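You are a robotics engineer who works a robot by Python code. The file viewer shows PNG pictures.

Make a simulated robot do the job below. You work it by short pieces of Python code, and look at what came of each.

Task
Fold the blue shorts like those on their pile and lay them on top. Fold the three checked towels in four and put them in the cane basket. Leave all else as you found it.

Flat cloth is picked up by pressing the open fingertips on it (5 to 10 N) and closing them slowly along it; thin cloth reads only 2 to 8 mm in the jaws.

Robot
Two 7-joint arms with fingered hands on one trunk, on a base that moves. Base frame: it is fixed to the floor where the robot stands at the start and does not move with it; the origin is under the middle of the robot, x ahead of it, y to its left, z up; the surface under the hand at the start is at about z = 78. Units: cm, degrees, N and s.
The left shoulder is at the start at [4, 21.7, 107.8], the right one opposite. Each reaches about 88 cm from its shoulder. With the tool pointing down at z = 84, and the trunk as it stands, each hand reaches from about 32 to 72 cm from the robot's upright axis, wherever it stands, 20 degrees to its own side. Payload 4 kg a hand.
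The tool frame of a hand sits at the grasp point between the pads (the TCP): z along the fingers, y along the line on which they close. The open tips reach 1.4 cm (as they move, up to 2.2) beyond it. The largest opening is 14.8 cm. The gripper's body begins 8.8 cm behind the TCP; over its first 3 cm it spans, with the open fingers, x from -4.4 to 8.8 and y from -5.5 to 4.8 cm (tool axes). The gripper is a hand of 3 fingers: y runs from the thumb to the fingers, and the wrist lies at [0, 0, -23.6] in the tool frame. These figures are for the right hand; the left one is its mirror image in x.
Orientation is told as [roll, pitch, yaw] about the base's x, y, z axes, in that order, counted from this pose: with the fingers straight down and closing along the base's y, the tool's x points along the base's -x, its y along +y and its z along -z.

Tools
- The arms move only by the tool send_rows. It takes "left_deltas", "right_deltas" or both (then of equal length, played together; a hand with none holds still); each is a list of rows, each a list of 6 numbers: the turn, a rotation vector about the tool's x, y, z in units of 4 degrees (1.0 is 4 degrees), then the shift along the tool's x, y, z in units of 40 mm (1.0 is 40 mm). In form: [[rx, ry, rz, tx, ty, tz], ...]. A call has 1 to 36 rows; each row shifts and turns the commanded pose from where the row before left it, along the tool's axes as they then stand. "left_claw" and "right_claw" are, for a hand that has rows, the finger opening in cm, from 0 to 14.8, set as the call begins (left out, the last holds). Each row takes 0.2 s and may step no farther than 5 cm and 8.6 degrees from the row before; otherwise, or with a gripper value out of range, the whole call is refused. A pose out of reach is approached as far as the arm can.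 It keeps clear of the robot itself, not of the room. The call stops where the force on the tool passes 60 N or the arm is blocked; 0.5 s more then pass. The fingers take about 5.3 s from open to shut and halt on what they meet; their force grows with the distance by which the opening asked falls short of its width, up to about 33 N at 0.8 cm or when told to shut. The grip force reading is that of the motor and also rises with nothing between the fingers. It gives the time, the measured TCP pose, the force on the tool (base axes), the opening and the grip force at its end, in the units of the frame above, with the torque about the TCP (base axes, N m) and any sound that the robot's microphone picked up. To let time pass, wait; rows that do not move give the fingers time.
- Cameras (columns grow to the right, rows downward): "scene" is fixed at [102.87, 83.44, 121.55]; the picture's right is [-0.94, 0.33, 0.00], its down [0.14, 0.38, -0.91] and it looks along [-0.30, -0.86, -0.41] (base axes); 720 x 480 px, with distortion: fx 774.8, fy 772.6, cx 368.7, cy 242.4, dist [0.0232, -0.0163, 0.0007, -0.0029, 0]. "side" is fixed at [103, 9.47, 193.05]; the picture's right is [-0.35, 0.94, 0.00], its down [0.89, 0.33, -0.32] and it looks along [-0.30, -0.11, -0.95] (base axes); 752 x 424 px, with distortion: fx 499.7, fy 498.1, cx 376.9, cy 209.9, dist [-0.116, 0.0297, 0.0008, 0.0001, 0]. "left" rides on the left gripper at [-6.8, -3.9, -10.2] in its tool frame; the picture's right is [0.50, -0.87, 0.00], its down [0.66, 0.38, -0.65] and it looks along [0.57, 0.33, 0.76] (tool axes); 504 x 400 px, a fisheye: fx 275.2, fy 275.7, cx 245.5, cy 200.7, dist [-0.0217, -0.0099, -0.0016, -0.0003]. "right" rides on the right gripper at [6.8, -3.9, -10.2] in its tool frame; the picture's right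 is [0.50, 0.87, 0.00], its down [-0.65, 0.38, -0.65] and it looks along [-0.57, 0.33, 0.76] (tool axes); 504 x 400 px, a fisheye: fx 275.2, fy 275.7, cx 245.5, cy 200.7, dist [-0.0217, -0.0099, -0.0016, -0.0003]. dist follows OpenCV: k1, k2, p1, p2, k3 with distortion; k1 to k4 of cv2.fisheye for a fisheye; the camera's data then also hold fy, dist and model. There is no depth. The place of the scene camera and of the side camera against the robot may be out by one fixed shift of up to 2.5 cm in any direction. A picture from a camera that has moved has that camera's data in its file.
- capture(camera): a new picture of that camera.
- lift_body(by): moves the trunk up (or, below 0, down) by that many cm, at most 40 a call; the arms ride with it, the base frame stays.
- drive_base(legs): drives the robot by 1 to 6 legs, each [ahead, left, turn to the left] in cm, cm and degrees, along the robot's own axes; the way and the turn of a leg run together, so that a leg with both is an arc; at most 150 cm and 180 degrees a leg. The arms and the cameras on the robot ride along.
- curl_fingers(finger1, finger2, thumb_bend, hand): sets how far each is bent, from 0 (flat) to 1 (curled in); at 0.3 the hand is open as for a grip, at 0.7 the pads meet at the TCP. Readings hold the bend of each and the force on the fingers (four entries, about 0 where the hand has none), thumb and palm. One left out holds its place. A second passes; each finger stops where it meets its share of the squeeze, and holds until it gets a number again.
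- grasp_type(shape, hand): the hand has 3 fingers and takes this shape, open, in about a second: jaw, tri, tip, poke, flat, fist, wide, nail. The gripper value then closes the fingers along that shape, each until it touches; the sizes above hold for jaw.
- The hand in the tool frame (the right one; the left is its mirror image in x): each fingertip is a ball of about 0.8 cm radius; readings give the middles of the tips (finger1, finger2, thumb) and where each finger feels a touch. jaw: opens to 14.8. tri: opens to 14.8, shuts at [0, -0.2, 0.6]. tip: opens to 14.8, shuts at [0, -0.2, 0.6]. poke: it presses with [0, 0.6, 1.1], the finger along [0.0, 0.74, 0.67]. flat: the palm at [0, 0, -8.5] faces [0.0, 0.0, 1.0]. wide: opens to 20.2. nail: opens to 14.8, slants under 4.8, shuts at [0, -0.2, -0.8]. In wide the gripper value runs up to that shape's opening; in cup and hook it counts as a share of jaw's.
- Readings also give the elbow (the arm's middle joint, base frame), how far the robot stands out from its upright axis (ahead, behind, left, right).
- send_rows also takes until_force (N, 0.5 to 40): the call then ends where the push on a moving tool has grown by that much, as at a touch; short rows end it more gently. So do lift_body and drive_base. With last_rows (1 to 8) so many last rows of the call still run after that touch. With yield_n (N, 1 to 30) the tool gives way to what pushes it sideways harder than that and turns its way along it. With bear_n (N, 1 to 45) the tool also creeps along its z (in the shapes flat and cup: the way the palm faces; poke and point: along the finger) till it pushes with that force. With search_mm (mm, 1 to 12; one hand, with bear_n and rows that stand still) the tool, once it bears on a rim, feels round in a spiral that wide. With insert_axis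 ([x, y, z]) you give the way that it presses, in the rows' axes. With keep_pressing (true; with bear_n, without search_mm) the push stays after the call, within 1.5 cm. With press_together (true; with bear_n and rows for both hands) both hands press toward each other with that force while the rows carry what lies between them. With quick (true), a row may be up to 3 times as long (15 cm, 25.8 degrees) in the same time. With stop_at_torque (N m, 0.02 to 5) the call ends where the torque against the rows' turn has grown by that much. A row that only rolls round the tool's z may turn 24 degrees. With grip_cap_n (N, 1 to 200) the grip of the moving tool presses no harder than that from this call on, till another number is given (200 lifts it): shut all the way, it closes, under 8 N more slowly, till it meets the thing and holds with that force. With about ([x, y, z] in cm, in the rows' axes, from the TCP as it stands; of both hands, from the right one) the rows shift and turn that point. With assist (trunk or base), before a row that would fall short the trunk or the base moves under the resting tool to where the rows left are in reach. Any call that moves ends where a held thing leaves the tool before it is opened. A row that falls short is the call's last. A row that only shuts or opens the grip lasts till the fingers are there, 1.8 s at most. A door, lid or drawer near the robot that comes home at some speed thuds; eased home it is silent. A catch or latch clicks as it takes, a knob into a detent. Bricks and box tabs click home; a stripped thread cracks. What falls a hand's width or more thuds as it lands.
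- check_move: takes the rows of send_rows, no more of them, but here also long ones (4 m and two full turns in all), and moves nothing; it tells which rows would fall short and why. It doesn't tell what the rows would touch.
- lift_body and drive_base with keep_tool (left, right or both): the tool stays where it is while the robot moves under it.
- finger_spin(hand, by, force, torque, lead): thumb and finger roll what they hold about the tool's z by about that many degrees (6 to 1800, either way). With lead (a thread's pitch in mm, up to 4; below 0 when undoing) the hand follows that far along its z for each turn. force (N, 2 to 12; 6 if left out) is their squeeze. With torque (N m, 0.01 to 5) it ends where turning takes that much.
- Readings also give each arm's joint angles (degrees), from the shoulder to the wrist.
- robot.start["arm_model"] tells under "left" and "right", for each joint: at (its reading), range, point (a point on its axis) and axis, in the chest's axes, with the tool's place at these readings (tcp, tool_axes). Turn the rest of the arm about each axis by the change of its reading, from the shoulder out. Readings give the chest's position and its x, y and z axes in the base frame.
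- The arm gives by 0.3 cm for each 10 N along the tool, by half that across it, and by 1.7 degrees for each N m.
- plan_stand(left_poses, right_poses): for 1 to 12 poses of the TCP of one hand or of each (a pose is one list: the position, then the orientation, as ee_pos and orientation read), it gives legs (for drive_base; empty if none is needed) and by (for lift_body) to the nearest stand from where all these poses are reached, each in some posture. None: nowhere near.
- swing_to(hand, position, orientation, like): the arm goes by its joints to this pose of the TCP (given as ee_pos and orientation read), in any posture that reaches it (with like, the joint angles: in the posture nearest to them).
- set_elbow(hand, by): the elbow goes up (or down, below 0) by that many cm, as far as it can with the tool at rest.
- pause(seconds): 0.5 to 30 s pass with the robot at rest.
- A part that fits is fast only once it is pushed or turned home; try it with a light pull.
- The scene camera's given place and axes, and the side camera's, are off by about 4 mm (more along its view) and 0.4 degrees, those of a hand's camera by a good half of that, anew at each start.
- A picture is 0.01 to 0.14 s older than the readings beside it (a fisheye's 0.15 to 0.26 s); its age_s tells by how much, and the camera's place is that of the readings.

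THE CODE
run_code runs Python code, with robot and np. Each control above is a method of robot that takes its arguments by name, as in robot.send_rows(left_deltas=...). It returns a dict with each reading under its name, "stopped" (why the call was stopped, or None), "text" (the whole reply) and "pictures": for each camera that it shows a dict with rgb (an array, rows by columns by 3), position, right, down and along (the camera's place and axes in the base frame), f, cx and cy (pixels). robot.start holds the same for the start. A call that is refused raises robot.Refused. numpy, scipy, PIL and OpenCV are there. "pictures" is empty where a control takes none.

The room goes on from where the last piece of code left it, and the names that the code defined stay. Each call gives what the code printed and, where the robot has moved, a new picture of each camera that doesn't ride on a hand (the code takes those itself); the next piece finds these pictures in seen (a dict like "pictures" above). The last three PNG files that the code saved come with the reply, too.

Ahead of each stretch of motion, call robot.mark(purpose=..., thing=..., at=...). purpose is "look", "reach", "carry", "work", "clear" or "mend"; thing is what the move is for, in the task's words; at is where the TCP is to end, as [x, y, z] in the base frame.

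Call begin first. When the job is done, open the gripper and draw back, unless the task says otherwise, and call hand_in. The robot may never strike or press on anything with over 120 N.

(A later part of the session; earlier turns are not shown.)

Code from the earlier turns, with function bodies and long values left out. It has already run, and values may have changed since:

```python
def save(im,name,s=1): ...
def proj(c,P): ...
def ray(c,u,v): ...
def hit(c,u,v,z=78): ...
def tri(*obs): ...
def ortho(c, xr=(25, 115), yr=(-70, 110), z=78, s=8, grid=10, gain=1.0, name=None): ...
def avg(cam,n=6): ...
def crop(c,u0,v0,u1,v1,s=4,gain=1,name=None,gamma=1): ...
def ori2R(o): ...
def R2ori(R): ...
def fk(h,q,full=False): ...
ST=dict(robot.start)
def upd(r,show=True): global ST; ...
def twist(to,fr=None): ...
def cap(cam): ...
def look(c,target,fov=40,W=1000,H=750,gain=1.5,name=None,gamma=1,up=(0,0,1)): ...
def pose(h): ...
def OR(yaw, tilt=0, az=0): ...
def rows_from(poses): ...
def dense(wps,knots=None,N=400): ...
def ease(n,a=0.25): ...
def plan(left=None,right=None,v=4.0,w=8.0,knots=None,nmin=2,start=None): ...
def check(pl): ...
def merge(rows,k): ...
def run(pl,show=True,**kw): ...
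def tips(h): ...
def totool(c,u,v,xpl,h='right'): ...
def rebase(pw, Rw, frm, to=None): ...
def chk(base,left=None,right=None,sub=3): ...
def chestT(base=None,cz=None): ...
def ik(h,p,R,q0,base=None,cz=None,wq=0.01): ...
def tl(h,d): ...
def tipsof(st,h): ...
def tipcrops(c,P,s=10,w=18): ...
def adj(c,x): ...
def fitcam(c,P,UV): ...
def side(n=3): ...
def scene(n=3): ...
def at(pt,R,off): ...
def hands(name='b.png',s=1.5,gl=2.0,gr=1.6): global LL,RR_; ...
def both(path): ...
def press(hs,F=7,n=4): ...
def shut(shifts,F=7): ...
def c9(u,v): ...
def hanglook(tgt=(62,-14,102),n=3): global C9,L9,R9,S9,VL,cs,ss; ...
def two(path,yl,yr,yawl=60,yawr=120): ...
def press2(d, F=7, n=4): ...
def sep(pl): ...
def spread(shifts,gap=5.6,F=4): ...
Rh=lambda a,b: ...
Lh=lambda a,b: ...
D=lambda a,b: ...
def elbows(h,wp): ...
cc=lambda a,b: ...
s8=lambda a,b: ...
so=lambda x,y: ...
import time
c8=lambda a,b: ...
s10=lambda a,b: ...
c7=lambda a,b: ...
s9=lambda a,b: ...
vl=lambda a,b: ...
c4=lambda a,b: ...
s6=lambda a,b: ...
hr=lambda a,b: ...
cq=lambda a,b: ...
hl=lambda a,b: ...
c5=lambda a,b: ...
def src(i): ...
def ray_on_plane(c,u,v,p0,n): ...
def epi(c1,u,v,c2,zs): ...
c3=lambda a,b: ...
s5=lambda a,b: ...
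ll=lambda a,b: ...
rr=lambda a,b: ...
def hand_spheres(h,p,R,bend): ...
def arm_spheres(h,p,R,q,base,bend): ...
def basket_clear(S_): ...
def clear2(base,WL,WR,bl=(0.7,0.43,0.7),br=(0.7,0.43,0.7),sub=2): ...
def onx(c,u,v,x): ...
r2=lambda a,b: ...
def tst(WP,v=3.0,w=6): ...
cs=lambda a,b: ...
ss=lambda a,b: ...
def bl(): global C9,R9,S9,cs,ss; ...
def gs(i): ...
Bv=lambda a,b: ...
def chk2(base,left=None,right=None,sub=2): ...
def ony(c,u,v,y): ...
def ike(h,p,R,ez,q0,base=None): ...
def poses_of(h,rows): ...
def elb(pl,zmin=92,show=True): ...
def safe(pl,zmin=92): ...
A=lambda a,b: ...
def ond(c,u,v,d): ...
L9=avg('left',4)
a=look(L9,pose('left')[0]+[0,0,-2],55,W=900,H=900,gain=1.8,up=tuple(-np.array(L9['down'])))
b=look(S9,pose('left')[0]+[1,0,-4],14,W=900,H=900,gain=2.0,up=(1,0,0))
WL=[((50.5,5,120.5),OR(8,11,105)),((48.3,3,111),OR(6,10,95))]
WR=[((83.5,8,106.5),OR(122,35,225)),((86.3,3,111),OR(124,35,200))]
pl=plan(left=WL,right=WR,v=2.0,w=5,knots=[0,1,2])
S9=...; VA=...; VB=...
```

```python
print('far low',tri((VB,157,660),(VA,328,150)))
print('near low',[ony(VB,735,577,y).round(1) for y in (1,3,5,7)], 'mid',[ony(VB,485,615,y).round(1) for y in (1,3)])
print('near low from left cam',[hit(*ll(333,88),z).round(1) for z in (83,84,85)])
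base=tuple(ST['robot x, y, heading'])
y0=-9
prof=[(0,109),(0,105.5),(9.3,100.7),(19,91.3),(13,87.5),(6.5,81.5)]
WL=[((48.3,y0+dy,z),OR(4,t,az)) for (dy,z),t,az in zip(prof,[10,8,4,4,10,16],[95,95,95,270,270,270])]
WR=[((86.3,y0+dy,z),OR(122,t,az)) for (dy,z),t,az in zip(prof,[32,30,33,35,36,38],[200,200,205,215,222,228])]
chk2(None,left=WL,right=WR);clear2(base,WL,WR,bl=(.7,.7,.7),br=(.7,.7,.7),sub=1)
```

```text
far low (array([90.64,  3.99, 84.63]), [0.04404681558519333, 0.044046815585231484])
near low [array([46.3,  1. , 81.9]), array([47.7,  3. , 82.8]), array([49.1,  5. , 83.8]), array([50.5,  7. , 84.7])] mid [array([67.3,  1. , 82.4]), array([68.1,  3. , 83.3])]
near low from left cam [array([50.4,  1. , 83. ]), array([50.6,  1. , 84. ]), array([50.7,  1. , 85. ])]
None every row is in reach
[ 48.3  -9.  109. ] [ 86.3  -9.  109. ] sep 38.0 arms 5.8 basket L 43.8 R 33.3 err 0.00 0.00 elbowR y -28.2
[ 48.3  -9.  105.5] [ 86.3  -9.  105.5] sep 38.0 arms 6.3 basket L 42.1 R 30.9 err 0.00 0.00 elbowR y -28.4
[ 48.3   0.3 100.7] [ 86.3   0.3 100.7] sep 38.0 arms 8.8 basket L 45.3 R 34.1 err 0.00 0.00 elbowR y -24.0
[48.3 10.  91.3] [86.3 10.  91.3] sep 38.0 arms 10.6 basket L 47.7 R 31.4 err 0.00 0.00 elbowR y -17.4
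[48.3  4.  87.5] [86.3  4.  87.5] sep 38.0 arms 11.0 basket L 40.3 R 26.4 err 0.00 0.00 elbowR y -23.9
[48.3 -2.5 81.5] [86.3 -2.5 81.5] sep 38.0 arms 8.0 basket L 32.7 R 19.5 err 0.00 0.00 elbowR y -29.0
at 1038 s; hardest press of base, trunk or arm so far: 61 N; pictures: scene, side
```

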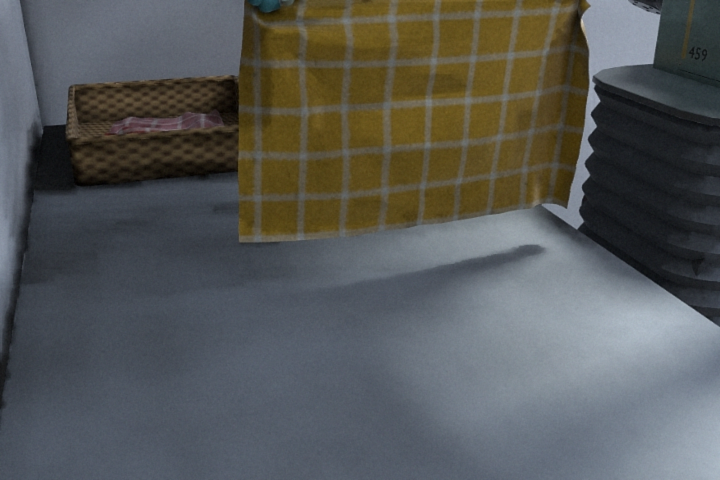

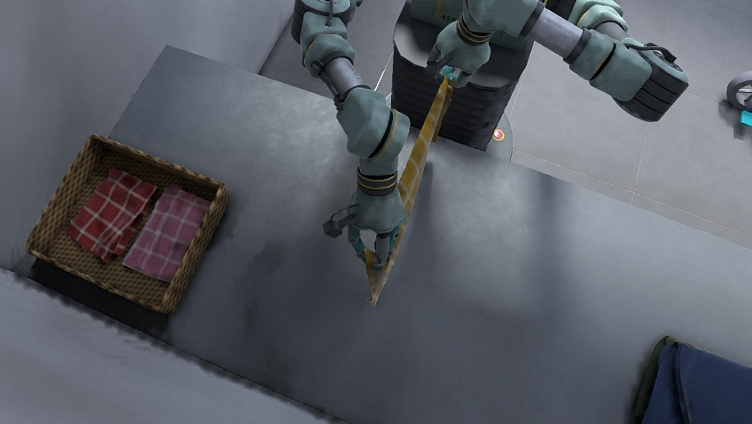

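```python
y0=2
prof=[(0,105.2),(3.5,103.3),(9.3,100.7),(15,96),(19,91.3)]
WL=[((48.3,y0+dy,z+0.4),OR(4,t,az)) for (dy,z),t,az in zip(prof,[5,2,2,6,10],[95,95,270,270,270])]
WR=[((86.3,y0+dy,z-0.5),OR(122,t,az)) for (dy,z),t,az in zip(prof,[35,36,38,40,42],[203,206,210,215,219])]
pl=plan(left=WL,right=WR,v=1.8,w=4);print(sep(pl).round(1))
clear2(base,WL,WR,bl=(.7,.7,.7),br=(.7,.7,.7),sub=1)
if safe(pl,93) and sep(pl).max()<38.3:
    robot.mark(purpose='work',thing='yellow checked towel (first fold)',at=[86.3,21,90.8])
    run(pl);print(ST['left_fingertips'],ST['right_fingertips'])
    C9=scene(2);S9=side(3);hands(gl=1.4,gr=1.4)
    ortho(S9,(40,96),(-10,30),z=78.2,s=16,grid=5,gain=1.5,name='a.png')
    VB=look(C9,(67,12,83),40,W=1200,H=800,gain=1.5,name='c.png')
```

```text
[38. 38. 38. 38. 38. 38. 38. 38. 38. 38. 38. 38. 38. 38. 38. 38. 38. 38. 38. 38. 38. 38. 38. 38. 38.]
[ 48.3   2.  105.6] [ 86.3   2.  104.7] sep 38.0 arms 7.6 basket L 49.4 R 36.7 err 0.00 0.00 elbowR y -22.3
[ 48.3   5.5 103.7] [ 86.3   5.5 102.8] sep 38.0 arms 8.2 basket L 50.5 R 36.1 err 0.00 0.00 elbowR y -20.3
[ 48.3  11.3 101.1] [ 86.3  11.3 100.2] sep 38.0 arms 8.7 basket L 52.9 R 36.0 err 0.00 0.00 elbowR y -16.2
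[48.3 17.  96.4] [86.3 17.  95.5] sep 38.0 arms 9.3 basket L 55.1 R 36.0 err 0.00 0.00 elbowR y -11.8
[48.3 21.  91.7] [86.3 21.  90.8] sep 38.0 arms 9.4 basket L 56.4 R 36.7 err 0.00 0.00 elbowR y -8.0
every row is in reach
left elbow end [ 47.6  44.4 119.7] lowest over table 119.7 q [ 111.   39. -103.  136. -112.  108.  -26.]
right elbow end [ 53.7  -8.  108.9] lowest over table 108.9 q [  89.  -14.  -92.   36. -113.   55.    6.]
t 1043.6 stopped: None base [14.86, 2.3, -0.3] chest z 109.25
  left [48.34, 21.1, 91.62] [9.7, -0.8, 3.9] F [2.6, 0.2, -1.0] gap 0.0 grip 33.1 ff [0.1, 0.0, 0.1, 0.0, 0.1, 0.1] q [111.3, 39.3, -102.0, 137.8, -111.5, 108.1, -24.7]
  right [86.33, 21.07, 90.79] [-41.5, -4.5, 123.7] F [-1.6, 0.6, 2.3] gap 0.0 grip 32.8 ff [0.1, 0.0, 0.1, 0.1, 0.1, 0.0] q [90.4, -12.4, -93.0, 39.9, -114.2, 55.8, 9.8]
[[0.62, 0.55, 0.2], [0.95, -0.2, 0.45], [0.0, -0.82, 0.84]] [[0.69, 0.85, 0.84], [-0.45, 0.1, 0.69], [0.01, -0.67, 0.66]]
at 1044 s; hardest press of base, trunk or arm so far: 61 N; pictures: scene, side, b.png, a.png, c.png
```

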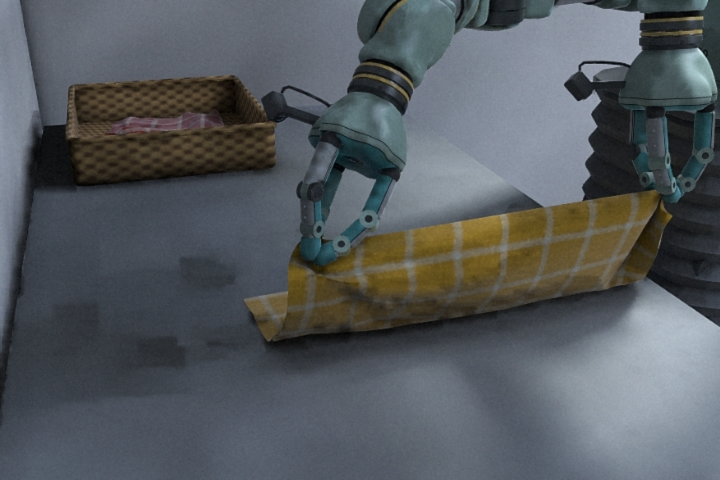

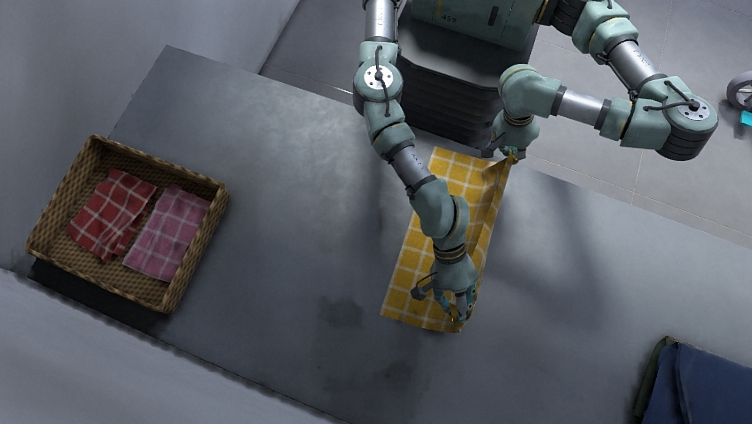

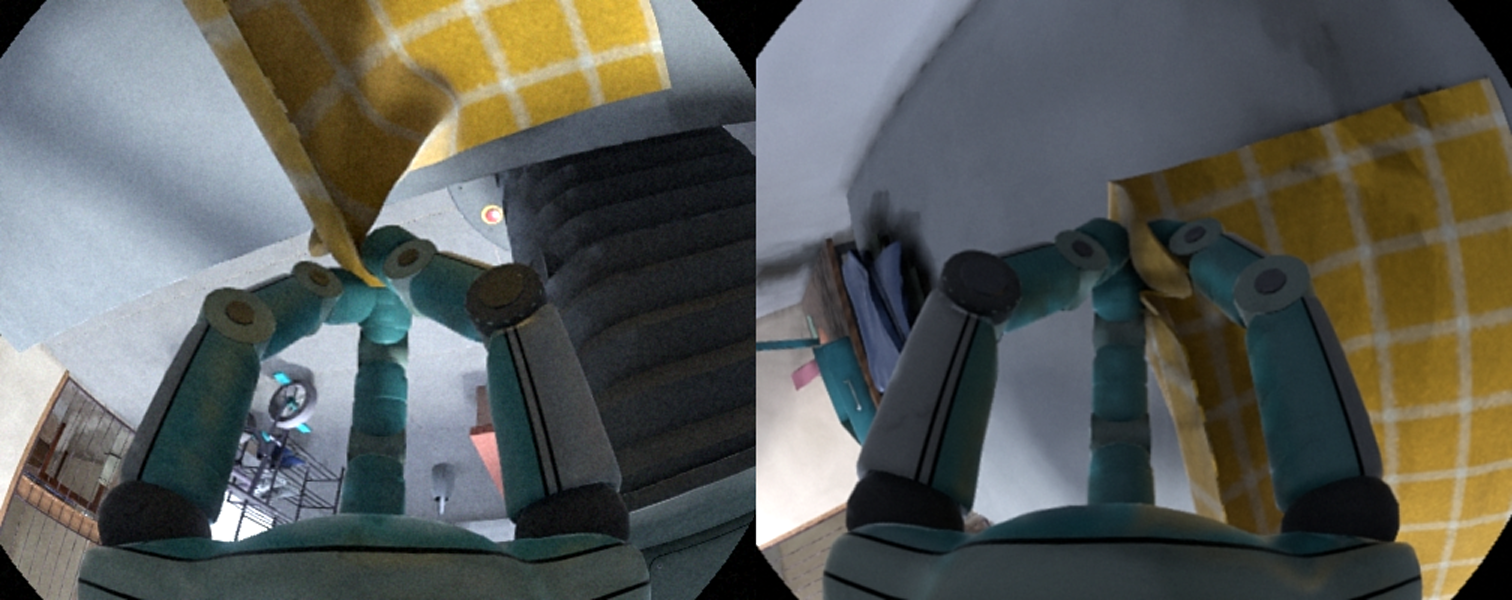

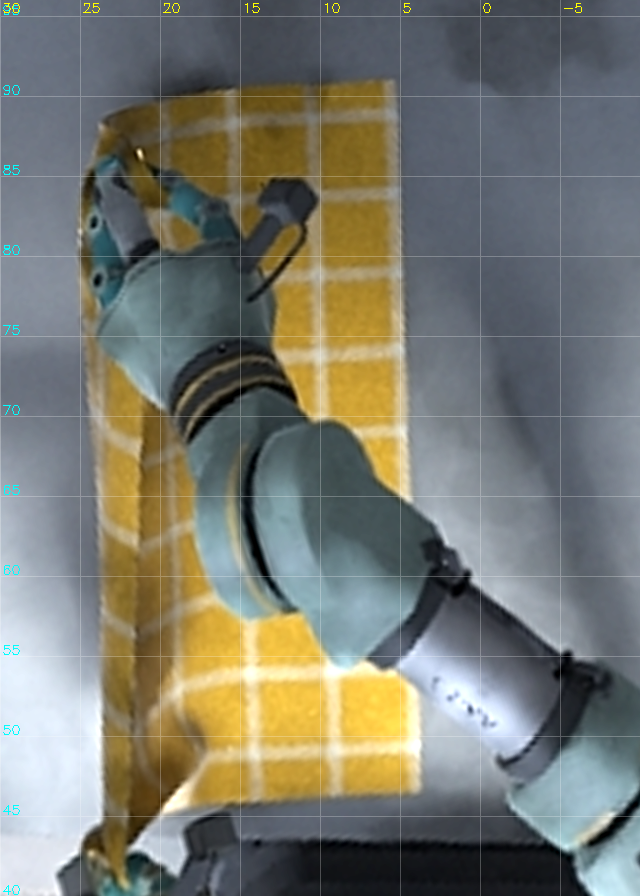

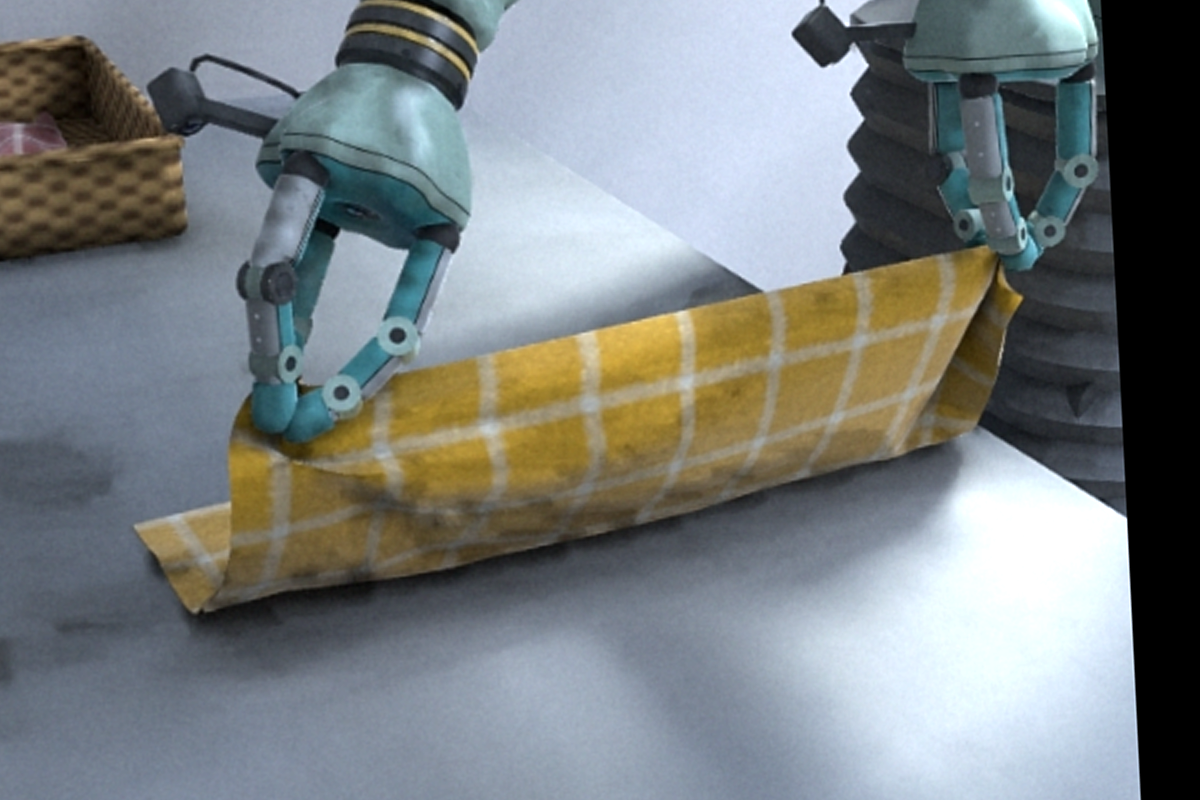

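```python
print(hit(*ll(668,89),78.25),hit(*rr(1487,79),78.25))
WL=[((49.3,13.3,88.0),OR(5,13,270)),((49.85,8.0,84.2),OR(6,18,270)),((50.0,5.5,81.4),OR(6,22,270))]
WR=[((87.3,15.2,87.4),OR(123,41,221)),((87.95,10.4,83.8),OR(124,41,224)),((88.15,8.1,81.4),OR(124,42,226))]
pl=plan(left=WL,right=WR,v=1.5,w=4);print(sep(pl).round(1))
clear2(base,WL,WR,bl=(.7,.7,.7),br=(.7,.7,.7),sub=1)
if safe(pl,91) and sep(pl).max()<38.35:
    robot.mark(purpose='work',thing='yellow checked towel (first fold)',at=[88.15,8.1,81.4])
    run(pl)
    C9=scene(2);S9=side(3);hands(gl=1.4,gr=1.4)
    ortho(S9,(40,96),(-10,30),z=78.2,s=16,grid=5,gain=1.5,name='a.png')
    VB=look(C9,(67,12,80),40,W=1400,H=700,gain=1.5,name='c.png')
```

```text
[46.38  4.71 78.25] [91.04  5.65 78.25]
[38.  38.  38.  38.  38.1 38.1 38.1 38.1 38.1 38.1 38.2 38.2 38.2 38.2 38.2 38.2]
[49.3 13.3 88. ] [87.3 15.2 87.4] sep 38.1 arms 8.7 basket L 47.7 R 31.3 err 0.00 0.00 elbowR y -13.7
[49.8  8.  84.2] [88.  10.4 83.8] sep 38.2 arms 6.3 basket L 41.3 R 27.4 err 0.00 0.00 elbowR y -17.7
[50.   5.5 81.4] [88.2  8.1 81.4] sep 38.2 arms 4.2 basket L 38.0 R 25.4 err 0.00 0.00 elbowR y -19.6
every row is in reach
left elbow end [ 55.5  22.2 113.1] lowest over table 113.1 q [  97.    2. -110.  112. -119.  110.  -12.]
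right elbow end [ 54.9 -19.6 102.6] lowest over table 102.6 q [  79.    5.  -89.   47. -107.   48.   -6.]
t 1047.3 stopped: None base [14.86, 2.3, -0.3] chest z 109.25
  left [49.98, 5.41, 81.35] [21.8, -2.3, 5.6] F [3.4, 0.5, -1.7] gap 0.0 grip 33.5 ff [0.1, 0.1, 0.1, 0.0, 0.0, 0.0] q [97.9, 2.0, -109.6, 113.3, -118.4, 109.5, -10.2]
  right [88.13, 8.06, 81.28] [-41.6, -8.0, 127.1] F [-1.7, 1.5, 2.3] gap 0.0 grip 33.0 ff [0.1, 0.0, 0.0, 0.0, 0.0, 0.1] q [79.9, 6.2, -89.9, 51.1, -108.7, 47.2, -2.0]
at 1047 s; hardest press of base, trunk or arm so far: 61 N; pictures: scene, side, b.png, a.png, c.png
```

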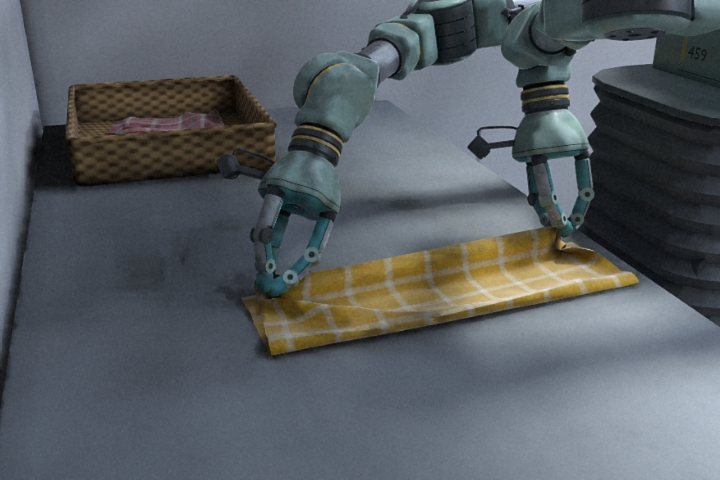

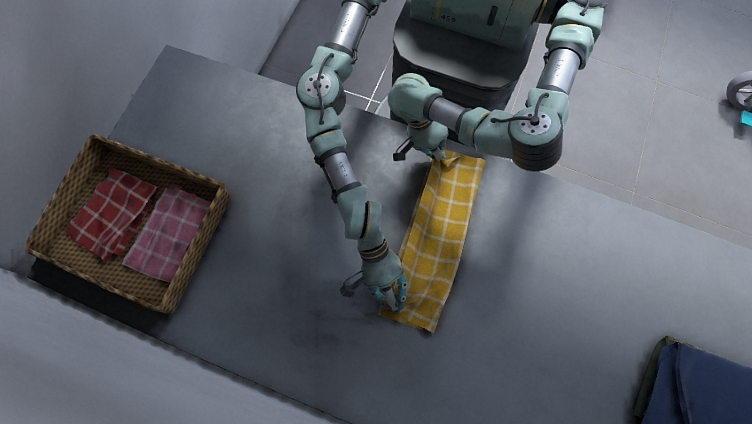

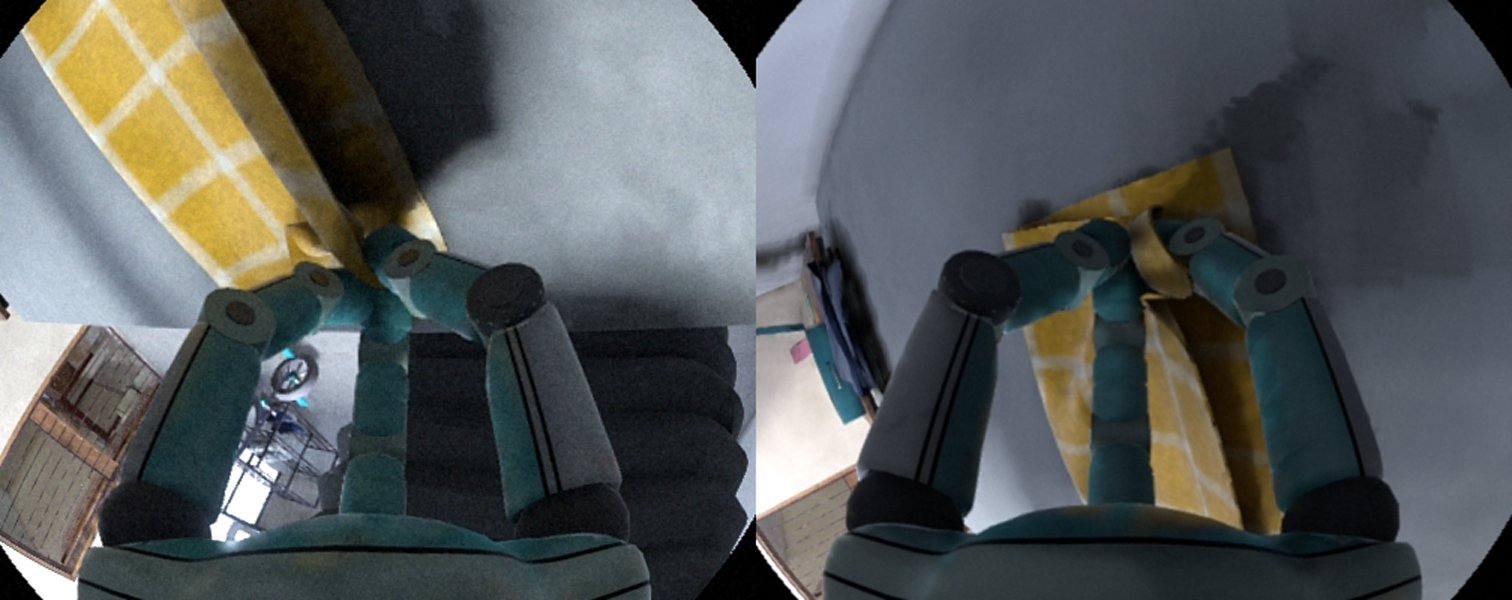

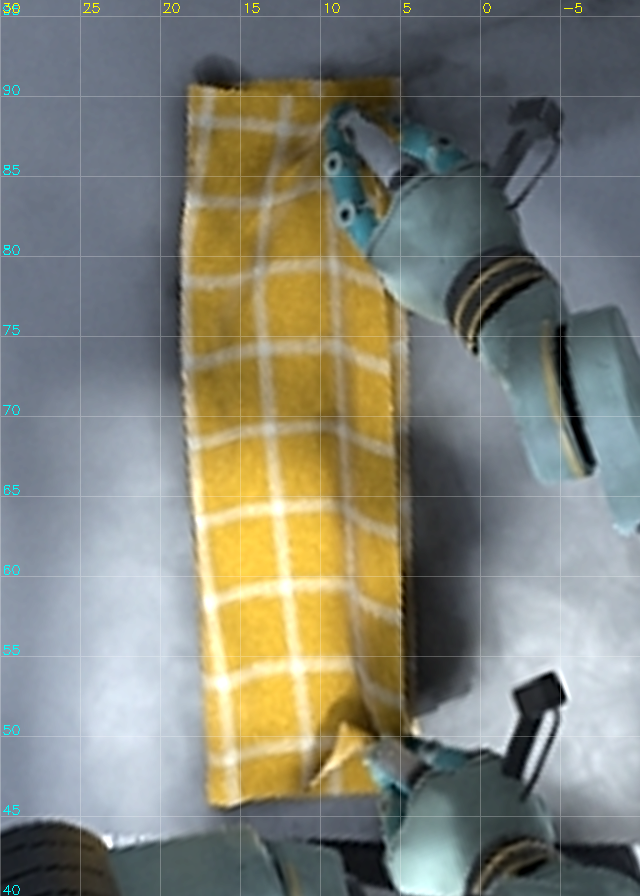

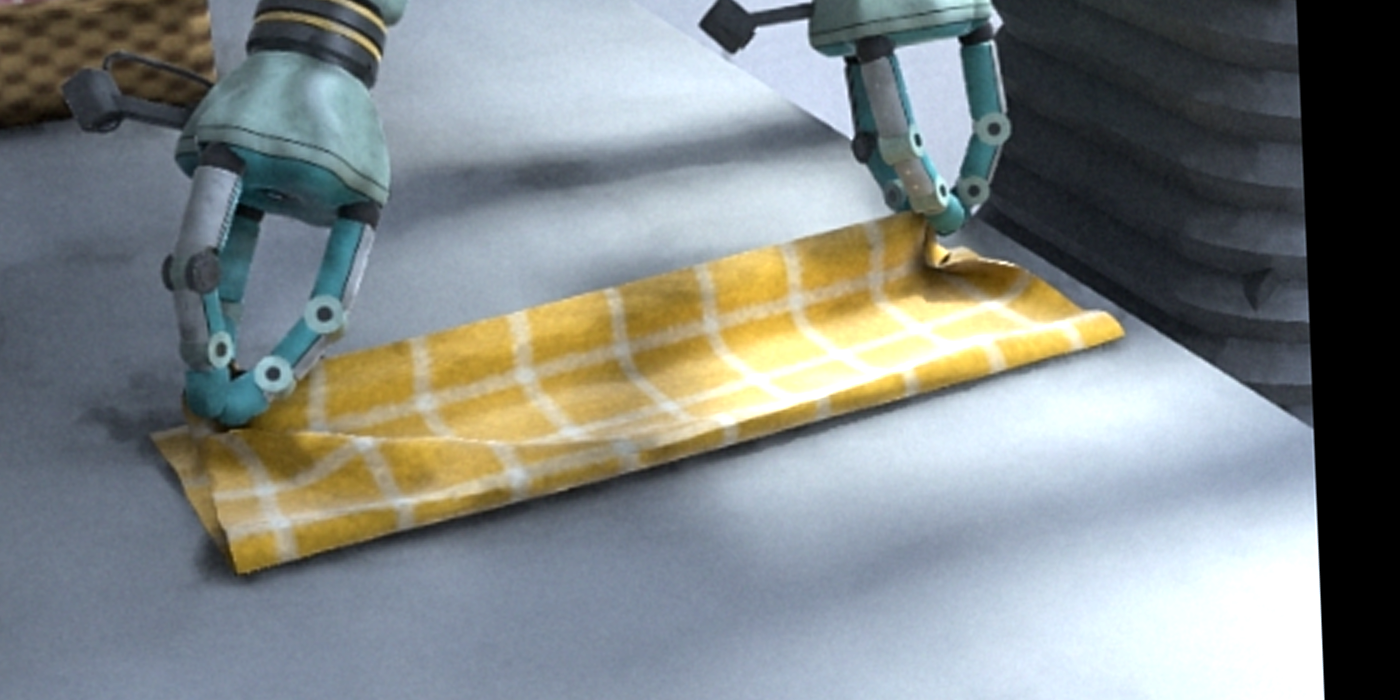

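```python
WL=[((49.9,9.5,86.5),OR(6,17,270)),((49.5,16,91.2),OR(6,12,270)),((49.3,19.5,90.6),OR(6,11,270))]
WR=[((88.0,11.5,86.2),OR(124,41,223)),((87.5,17,90.6),OR(123,42,220)),((87.2,20,90.0),OR(123,43,219))]
pl=plan(left=WL,right=WR,v=1.8,w=4);print(sep(pl).max())
if safe(pl,91) and sep(pl).max()<38.35:
    robot.mark(purpose='mend',thing='yellow checked towel (first fold)',at=[88.1,9.4,81.4])
    r=run(pl,show=False)
    WL=[((49.6,14.5,87.8),OR(6,14,270)),((49.9,9.9,84.2),OR(6,19,270)),((50.0,7.6,81.3),OR(6,24,270))]
    WR=[((87.6,16,87.3),OR(123,42,221)),((87.95,11.6,83.8),OR(124,42,224)),((88.1,9.4,81.3),OR(124,43,226))]
    pl=plan(left=WL,right=WR,v=1.5,w=4);print(sep(pl).max())
    clear2(base,WL,WR,bl=(.7,.7,.7),br=(.7,.7,.7),sub=1)
    if not r['stopped'] and safe(pl,91) and sep(pl).max()<38.35:
        run(pl)
    C9=scene(2);S9=side(3);hands(gl=1.4,gr=1.4)
    ortho(S9,(40,96),(-10,30),z=78.2,s=16,grid=5,gain=1.5,name='a.png')
    VB=look(C9,(67,12,80),40,W=1400,H=700,gain=1.5,name='c.png')
```

```text
38.23813876512714
every row is in reach
left elbow end [ 49.1  42.4 119.1] lowest over table 113.5 q [ 109.   35. -104.  134. -113.  108.  -23.]
right elbow end [ 53.9  -8.7 108.3] lowest over table 102.9 q [  88.  -13.  -92.   35. -112.   53.    4.]
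38.14249598544909
[49.6 14.5 87.8] [87.6 16.  87.3] sep 38.0 arms 8.6 basket L 48.6 R 31.8 err 0.00 0.00 elbowR y -12.8
[49.9  9.9 84.2] [88.  11.6 83.8] sep 38.1 arms 6.7 basket L 42.8 R 27.8 err 0.00 0.00 elbowR y -16.9
[50.   7.6 81.3] [88.1  9.4 81.3] sep 38.1 arms 4.7 basket L 39.5 R 25.9 err 0.00 0.00 elbowR y -18.8
every row is in reach
left elbow end [ 55.5  23.3 113.5] lowest over table 113.5 q [  98.    4. -112.  114. -119.  110.  -12.]
right elbow end [ 54.8 -18.8 102.4] lowest over table 102.4 q [  79.    3.  -89.   46. -107.   46.   -4.]
t 1053.9 stopped: None base [14.86, 2.3, -0.3] chest z 109.25
  left [50.0, 7.48, 81.32] [23.9, -2.4, 5.5] F [2.7, 0.2, -2.0] gap 0.0 grip 33.2 ff [0.1, 0.0, 0.0, 0.0, 0.1, 0.0] q [98.6, 3.4, -111.3, 114.9, -118.4, 110.0, -10.6]
  right [88.14, 9.23, 81.32] [-42.7, -8.2, 127.0] F [-1.5, 1.2, 2.4] gap 0.0 grip 32.6 ff [0.0, 0.0, 0.1, 0.0, 0.1, 0.1] q [79.8, 5.2, -90.3, 50.8, -109.2, 45.5, 0.2]
at 1054 s; hardest press of base, trunk or arm so far: 61 N; pictures: scene, side, b.png, a.png, c.png
```

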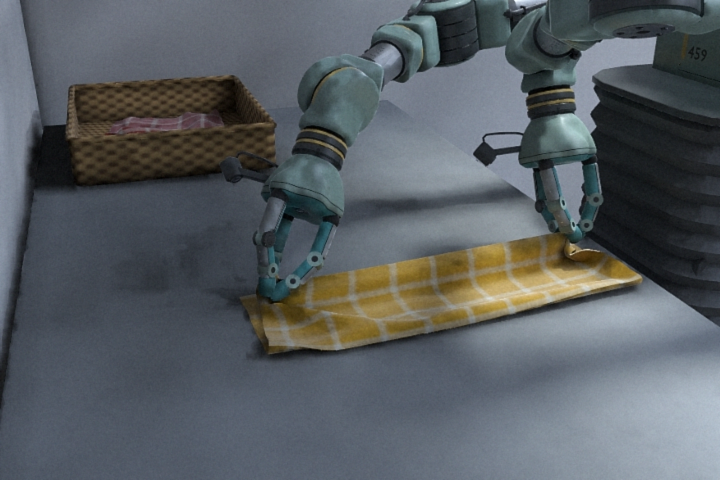

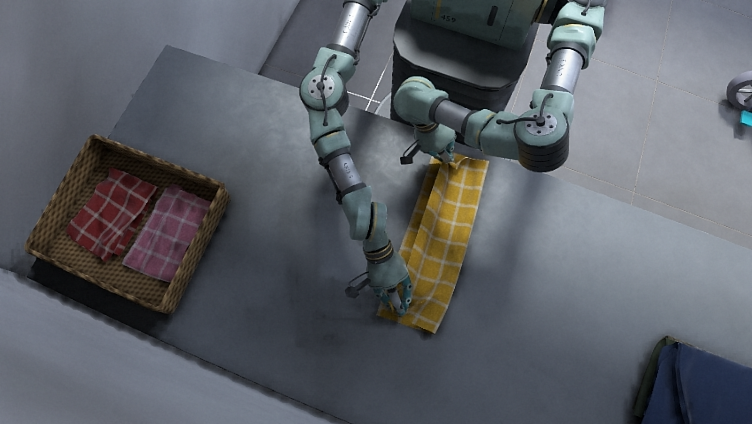

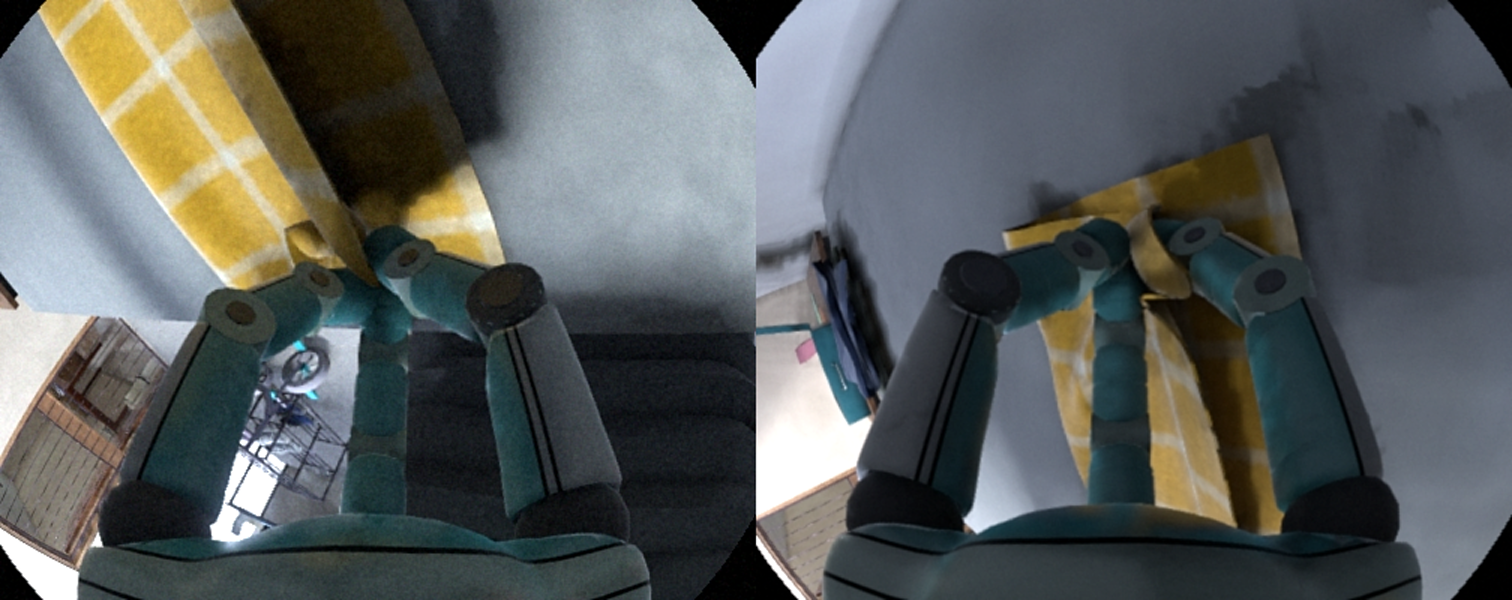

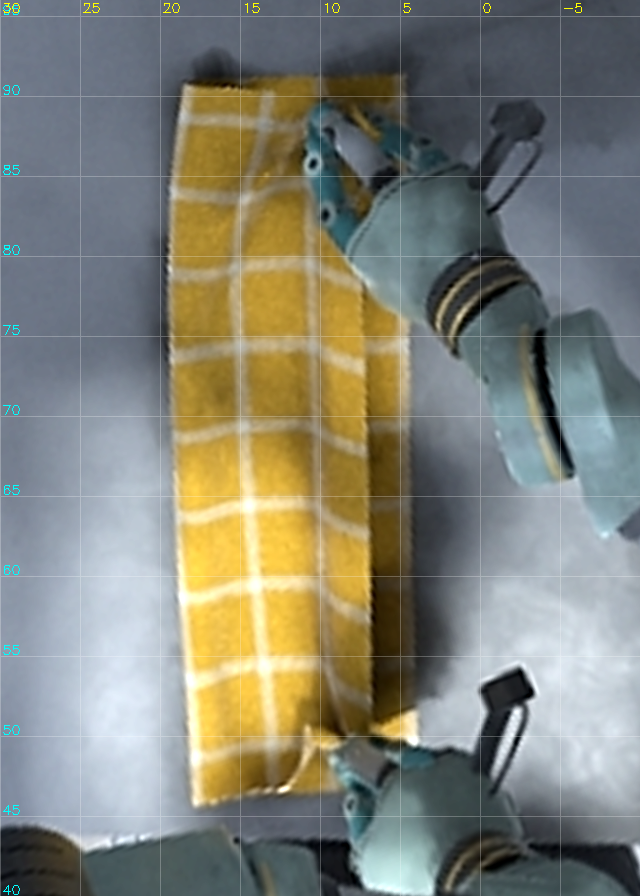

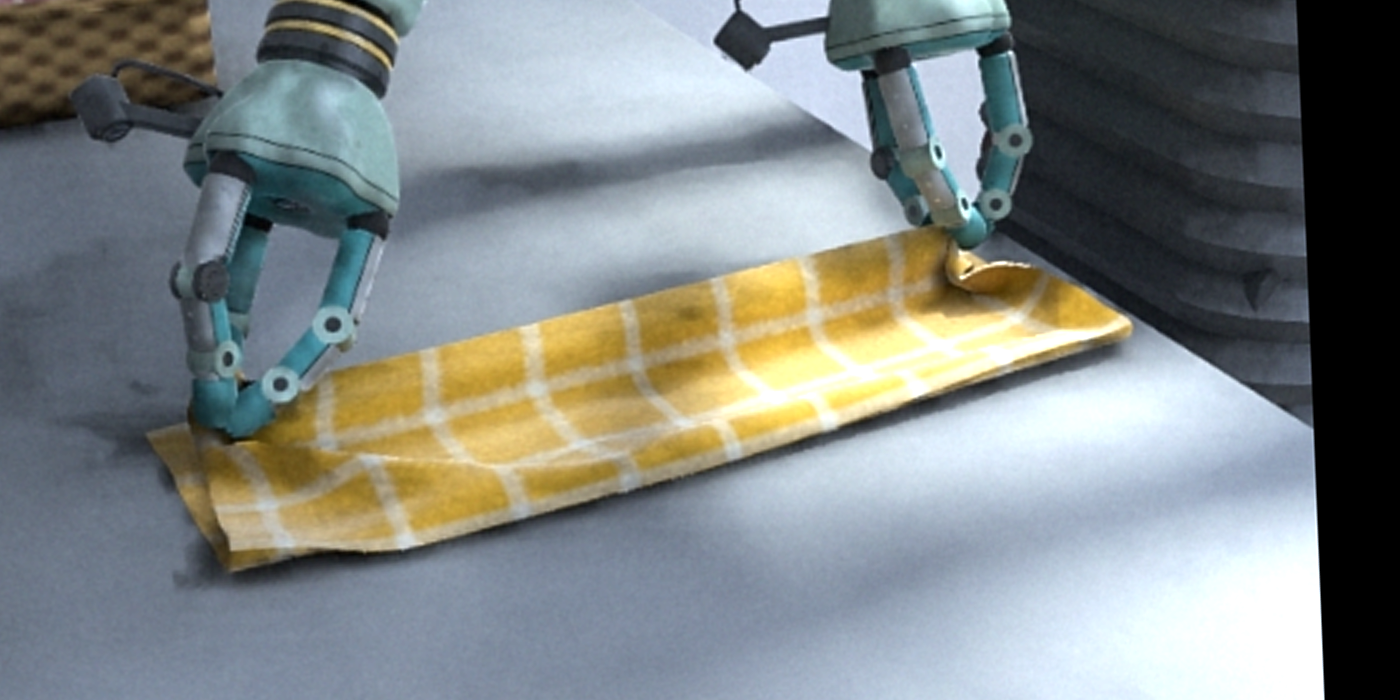

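```python
robot.mark(purpose='clear',thing='yellow checked towel',at=[87,4,87])
dl=[(0,0,0.05)]*4+[(-0.15,-0.4,0.2)]*4+[(-0.3,-0.7,1.1)]*4
dr=[(0,0,0.05)]*4+[(0.0,-0.45,0.2)]*4+[(-0.3,-0.9,1.1)]*4
pl=dict(left_deltas=[tl('left',d) for d in dl],right_deltas=[tl('right',d) for d in dr])
if safe(pl,91):
    r=upd(robot.send_rows(left_claw=4.2,right_claw=4.2,**pl))
    time.sleep(1.5)
    C9=scene(2);S9=side(3);hands(gl=1.4,gr=1.4)
    ortho(S9,(40,96),(-10,30),z=78.2,s=16,grid=5,gain=1.5,name='a.png')
    VB=look(C9,(67,12,80),40,W=1400,H=700,gain=1.5,name='c.png')
```

```text
every row is in reach
left elbow end [ 54.6  19.3 117. ] lowest over table 113.6 q [ 103.   -2. -105.  111. -112.  115.  -13.]
right elbow end [ 54.7 -26.2 105.9] lowest over table 102.5 q [  85.   15.  -90.   63. -109.   50.    1.]
t 1058.2 stopped: None base [14.86, 2.3, -0.3] chest z 109.37
  left [48.12, 3.02, 86.74] [24.1, -2.4, 5.5] F [1.3, 0.0, -2.3] gap 4.21 grip 0.1 ff [0.0, 0.0, 0.0, 0.0, 0.0, 0.0] q [102.9, -2.5, -104.2, 112.0, -112.9, 115.6, -11.3]
  right [86.89, 3.73, 86.68] [-42.8, -8.2, 127.0] F [0.7, 1.4, 1.6] gap 4.16 grip 0.0 ff [0.0, 0.1, 0.0, 0.0, 0.1, 0.1] q [85.0, 16.0, -90.6, 65.5, -110.6, 49.7, 4.3]
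at 1058 s; hardest press of base, trunk or arm so far: 61 N; pictures: scene, side, b.png, a.png, c.png
```

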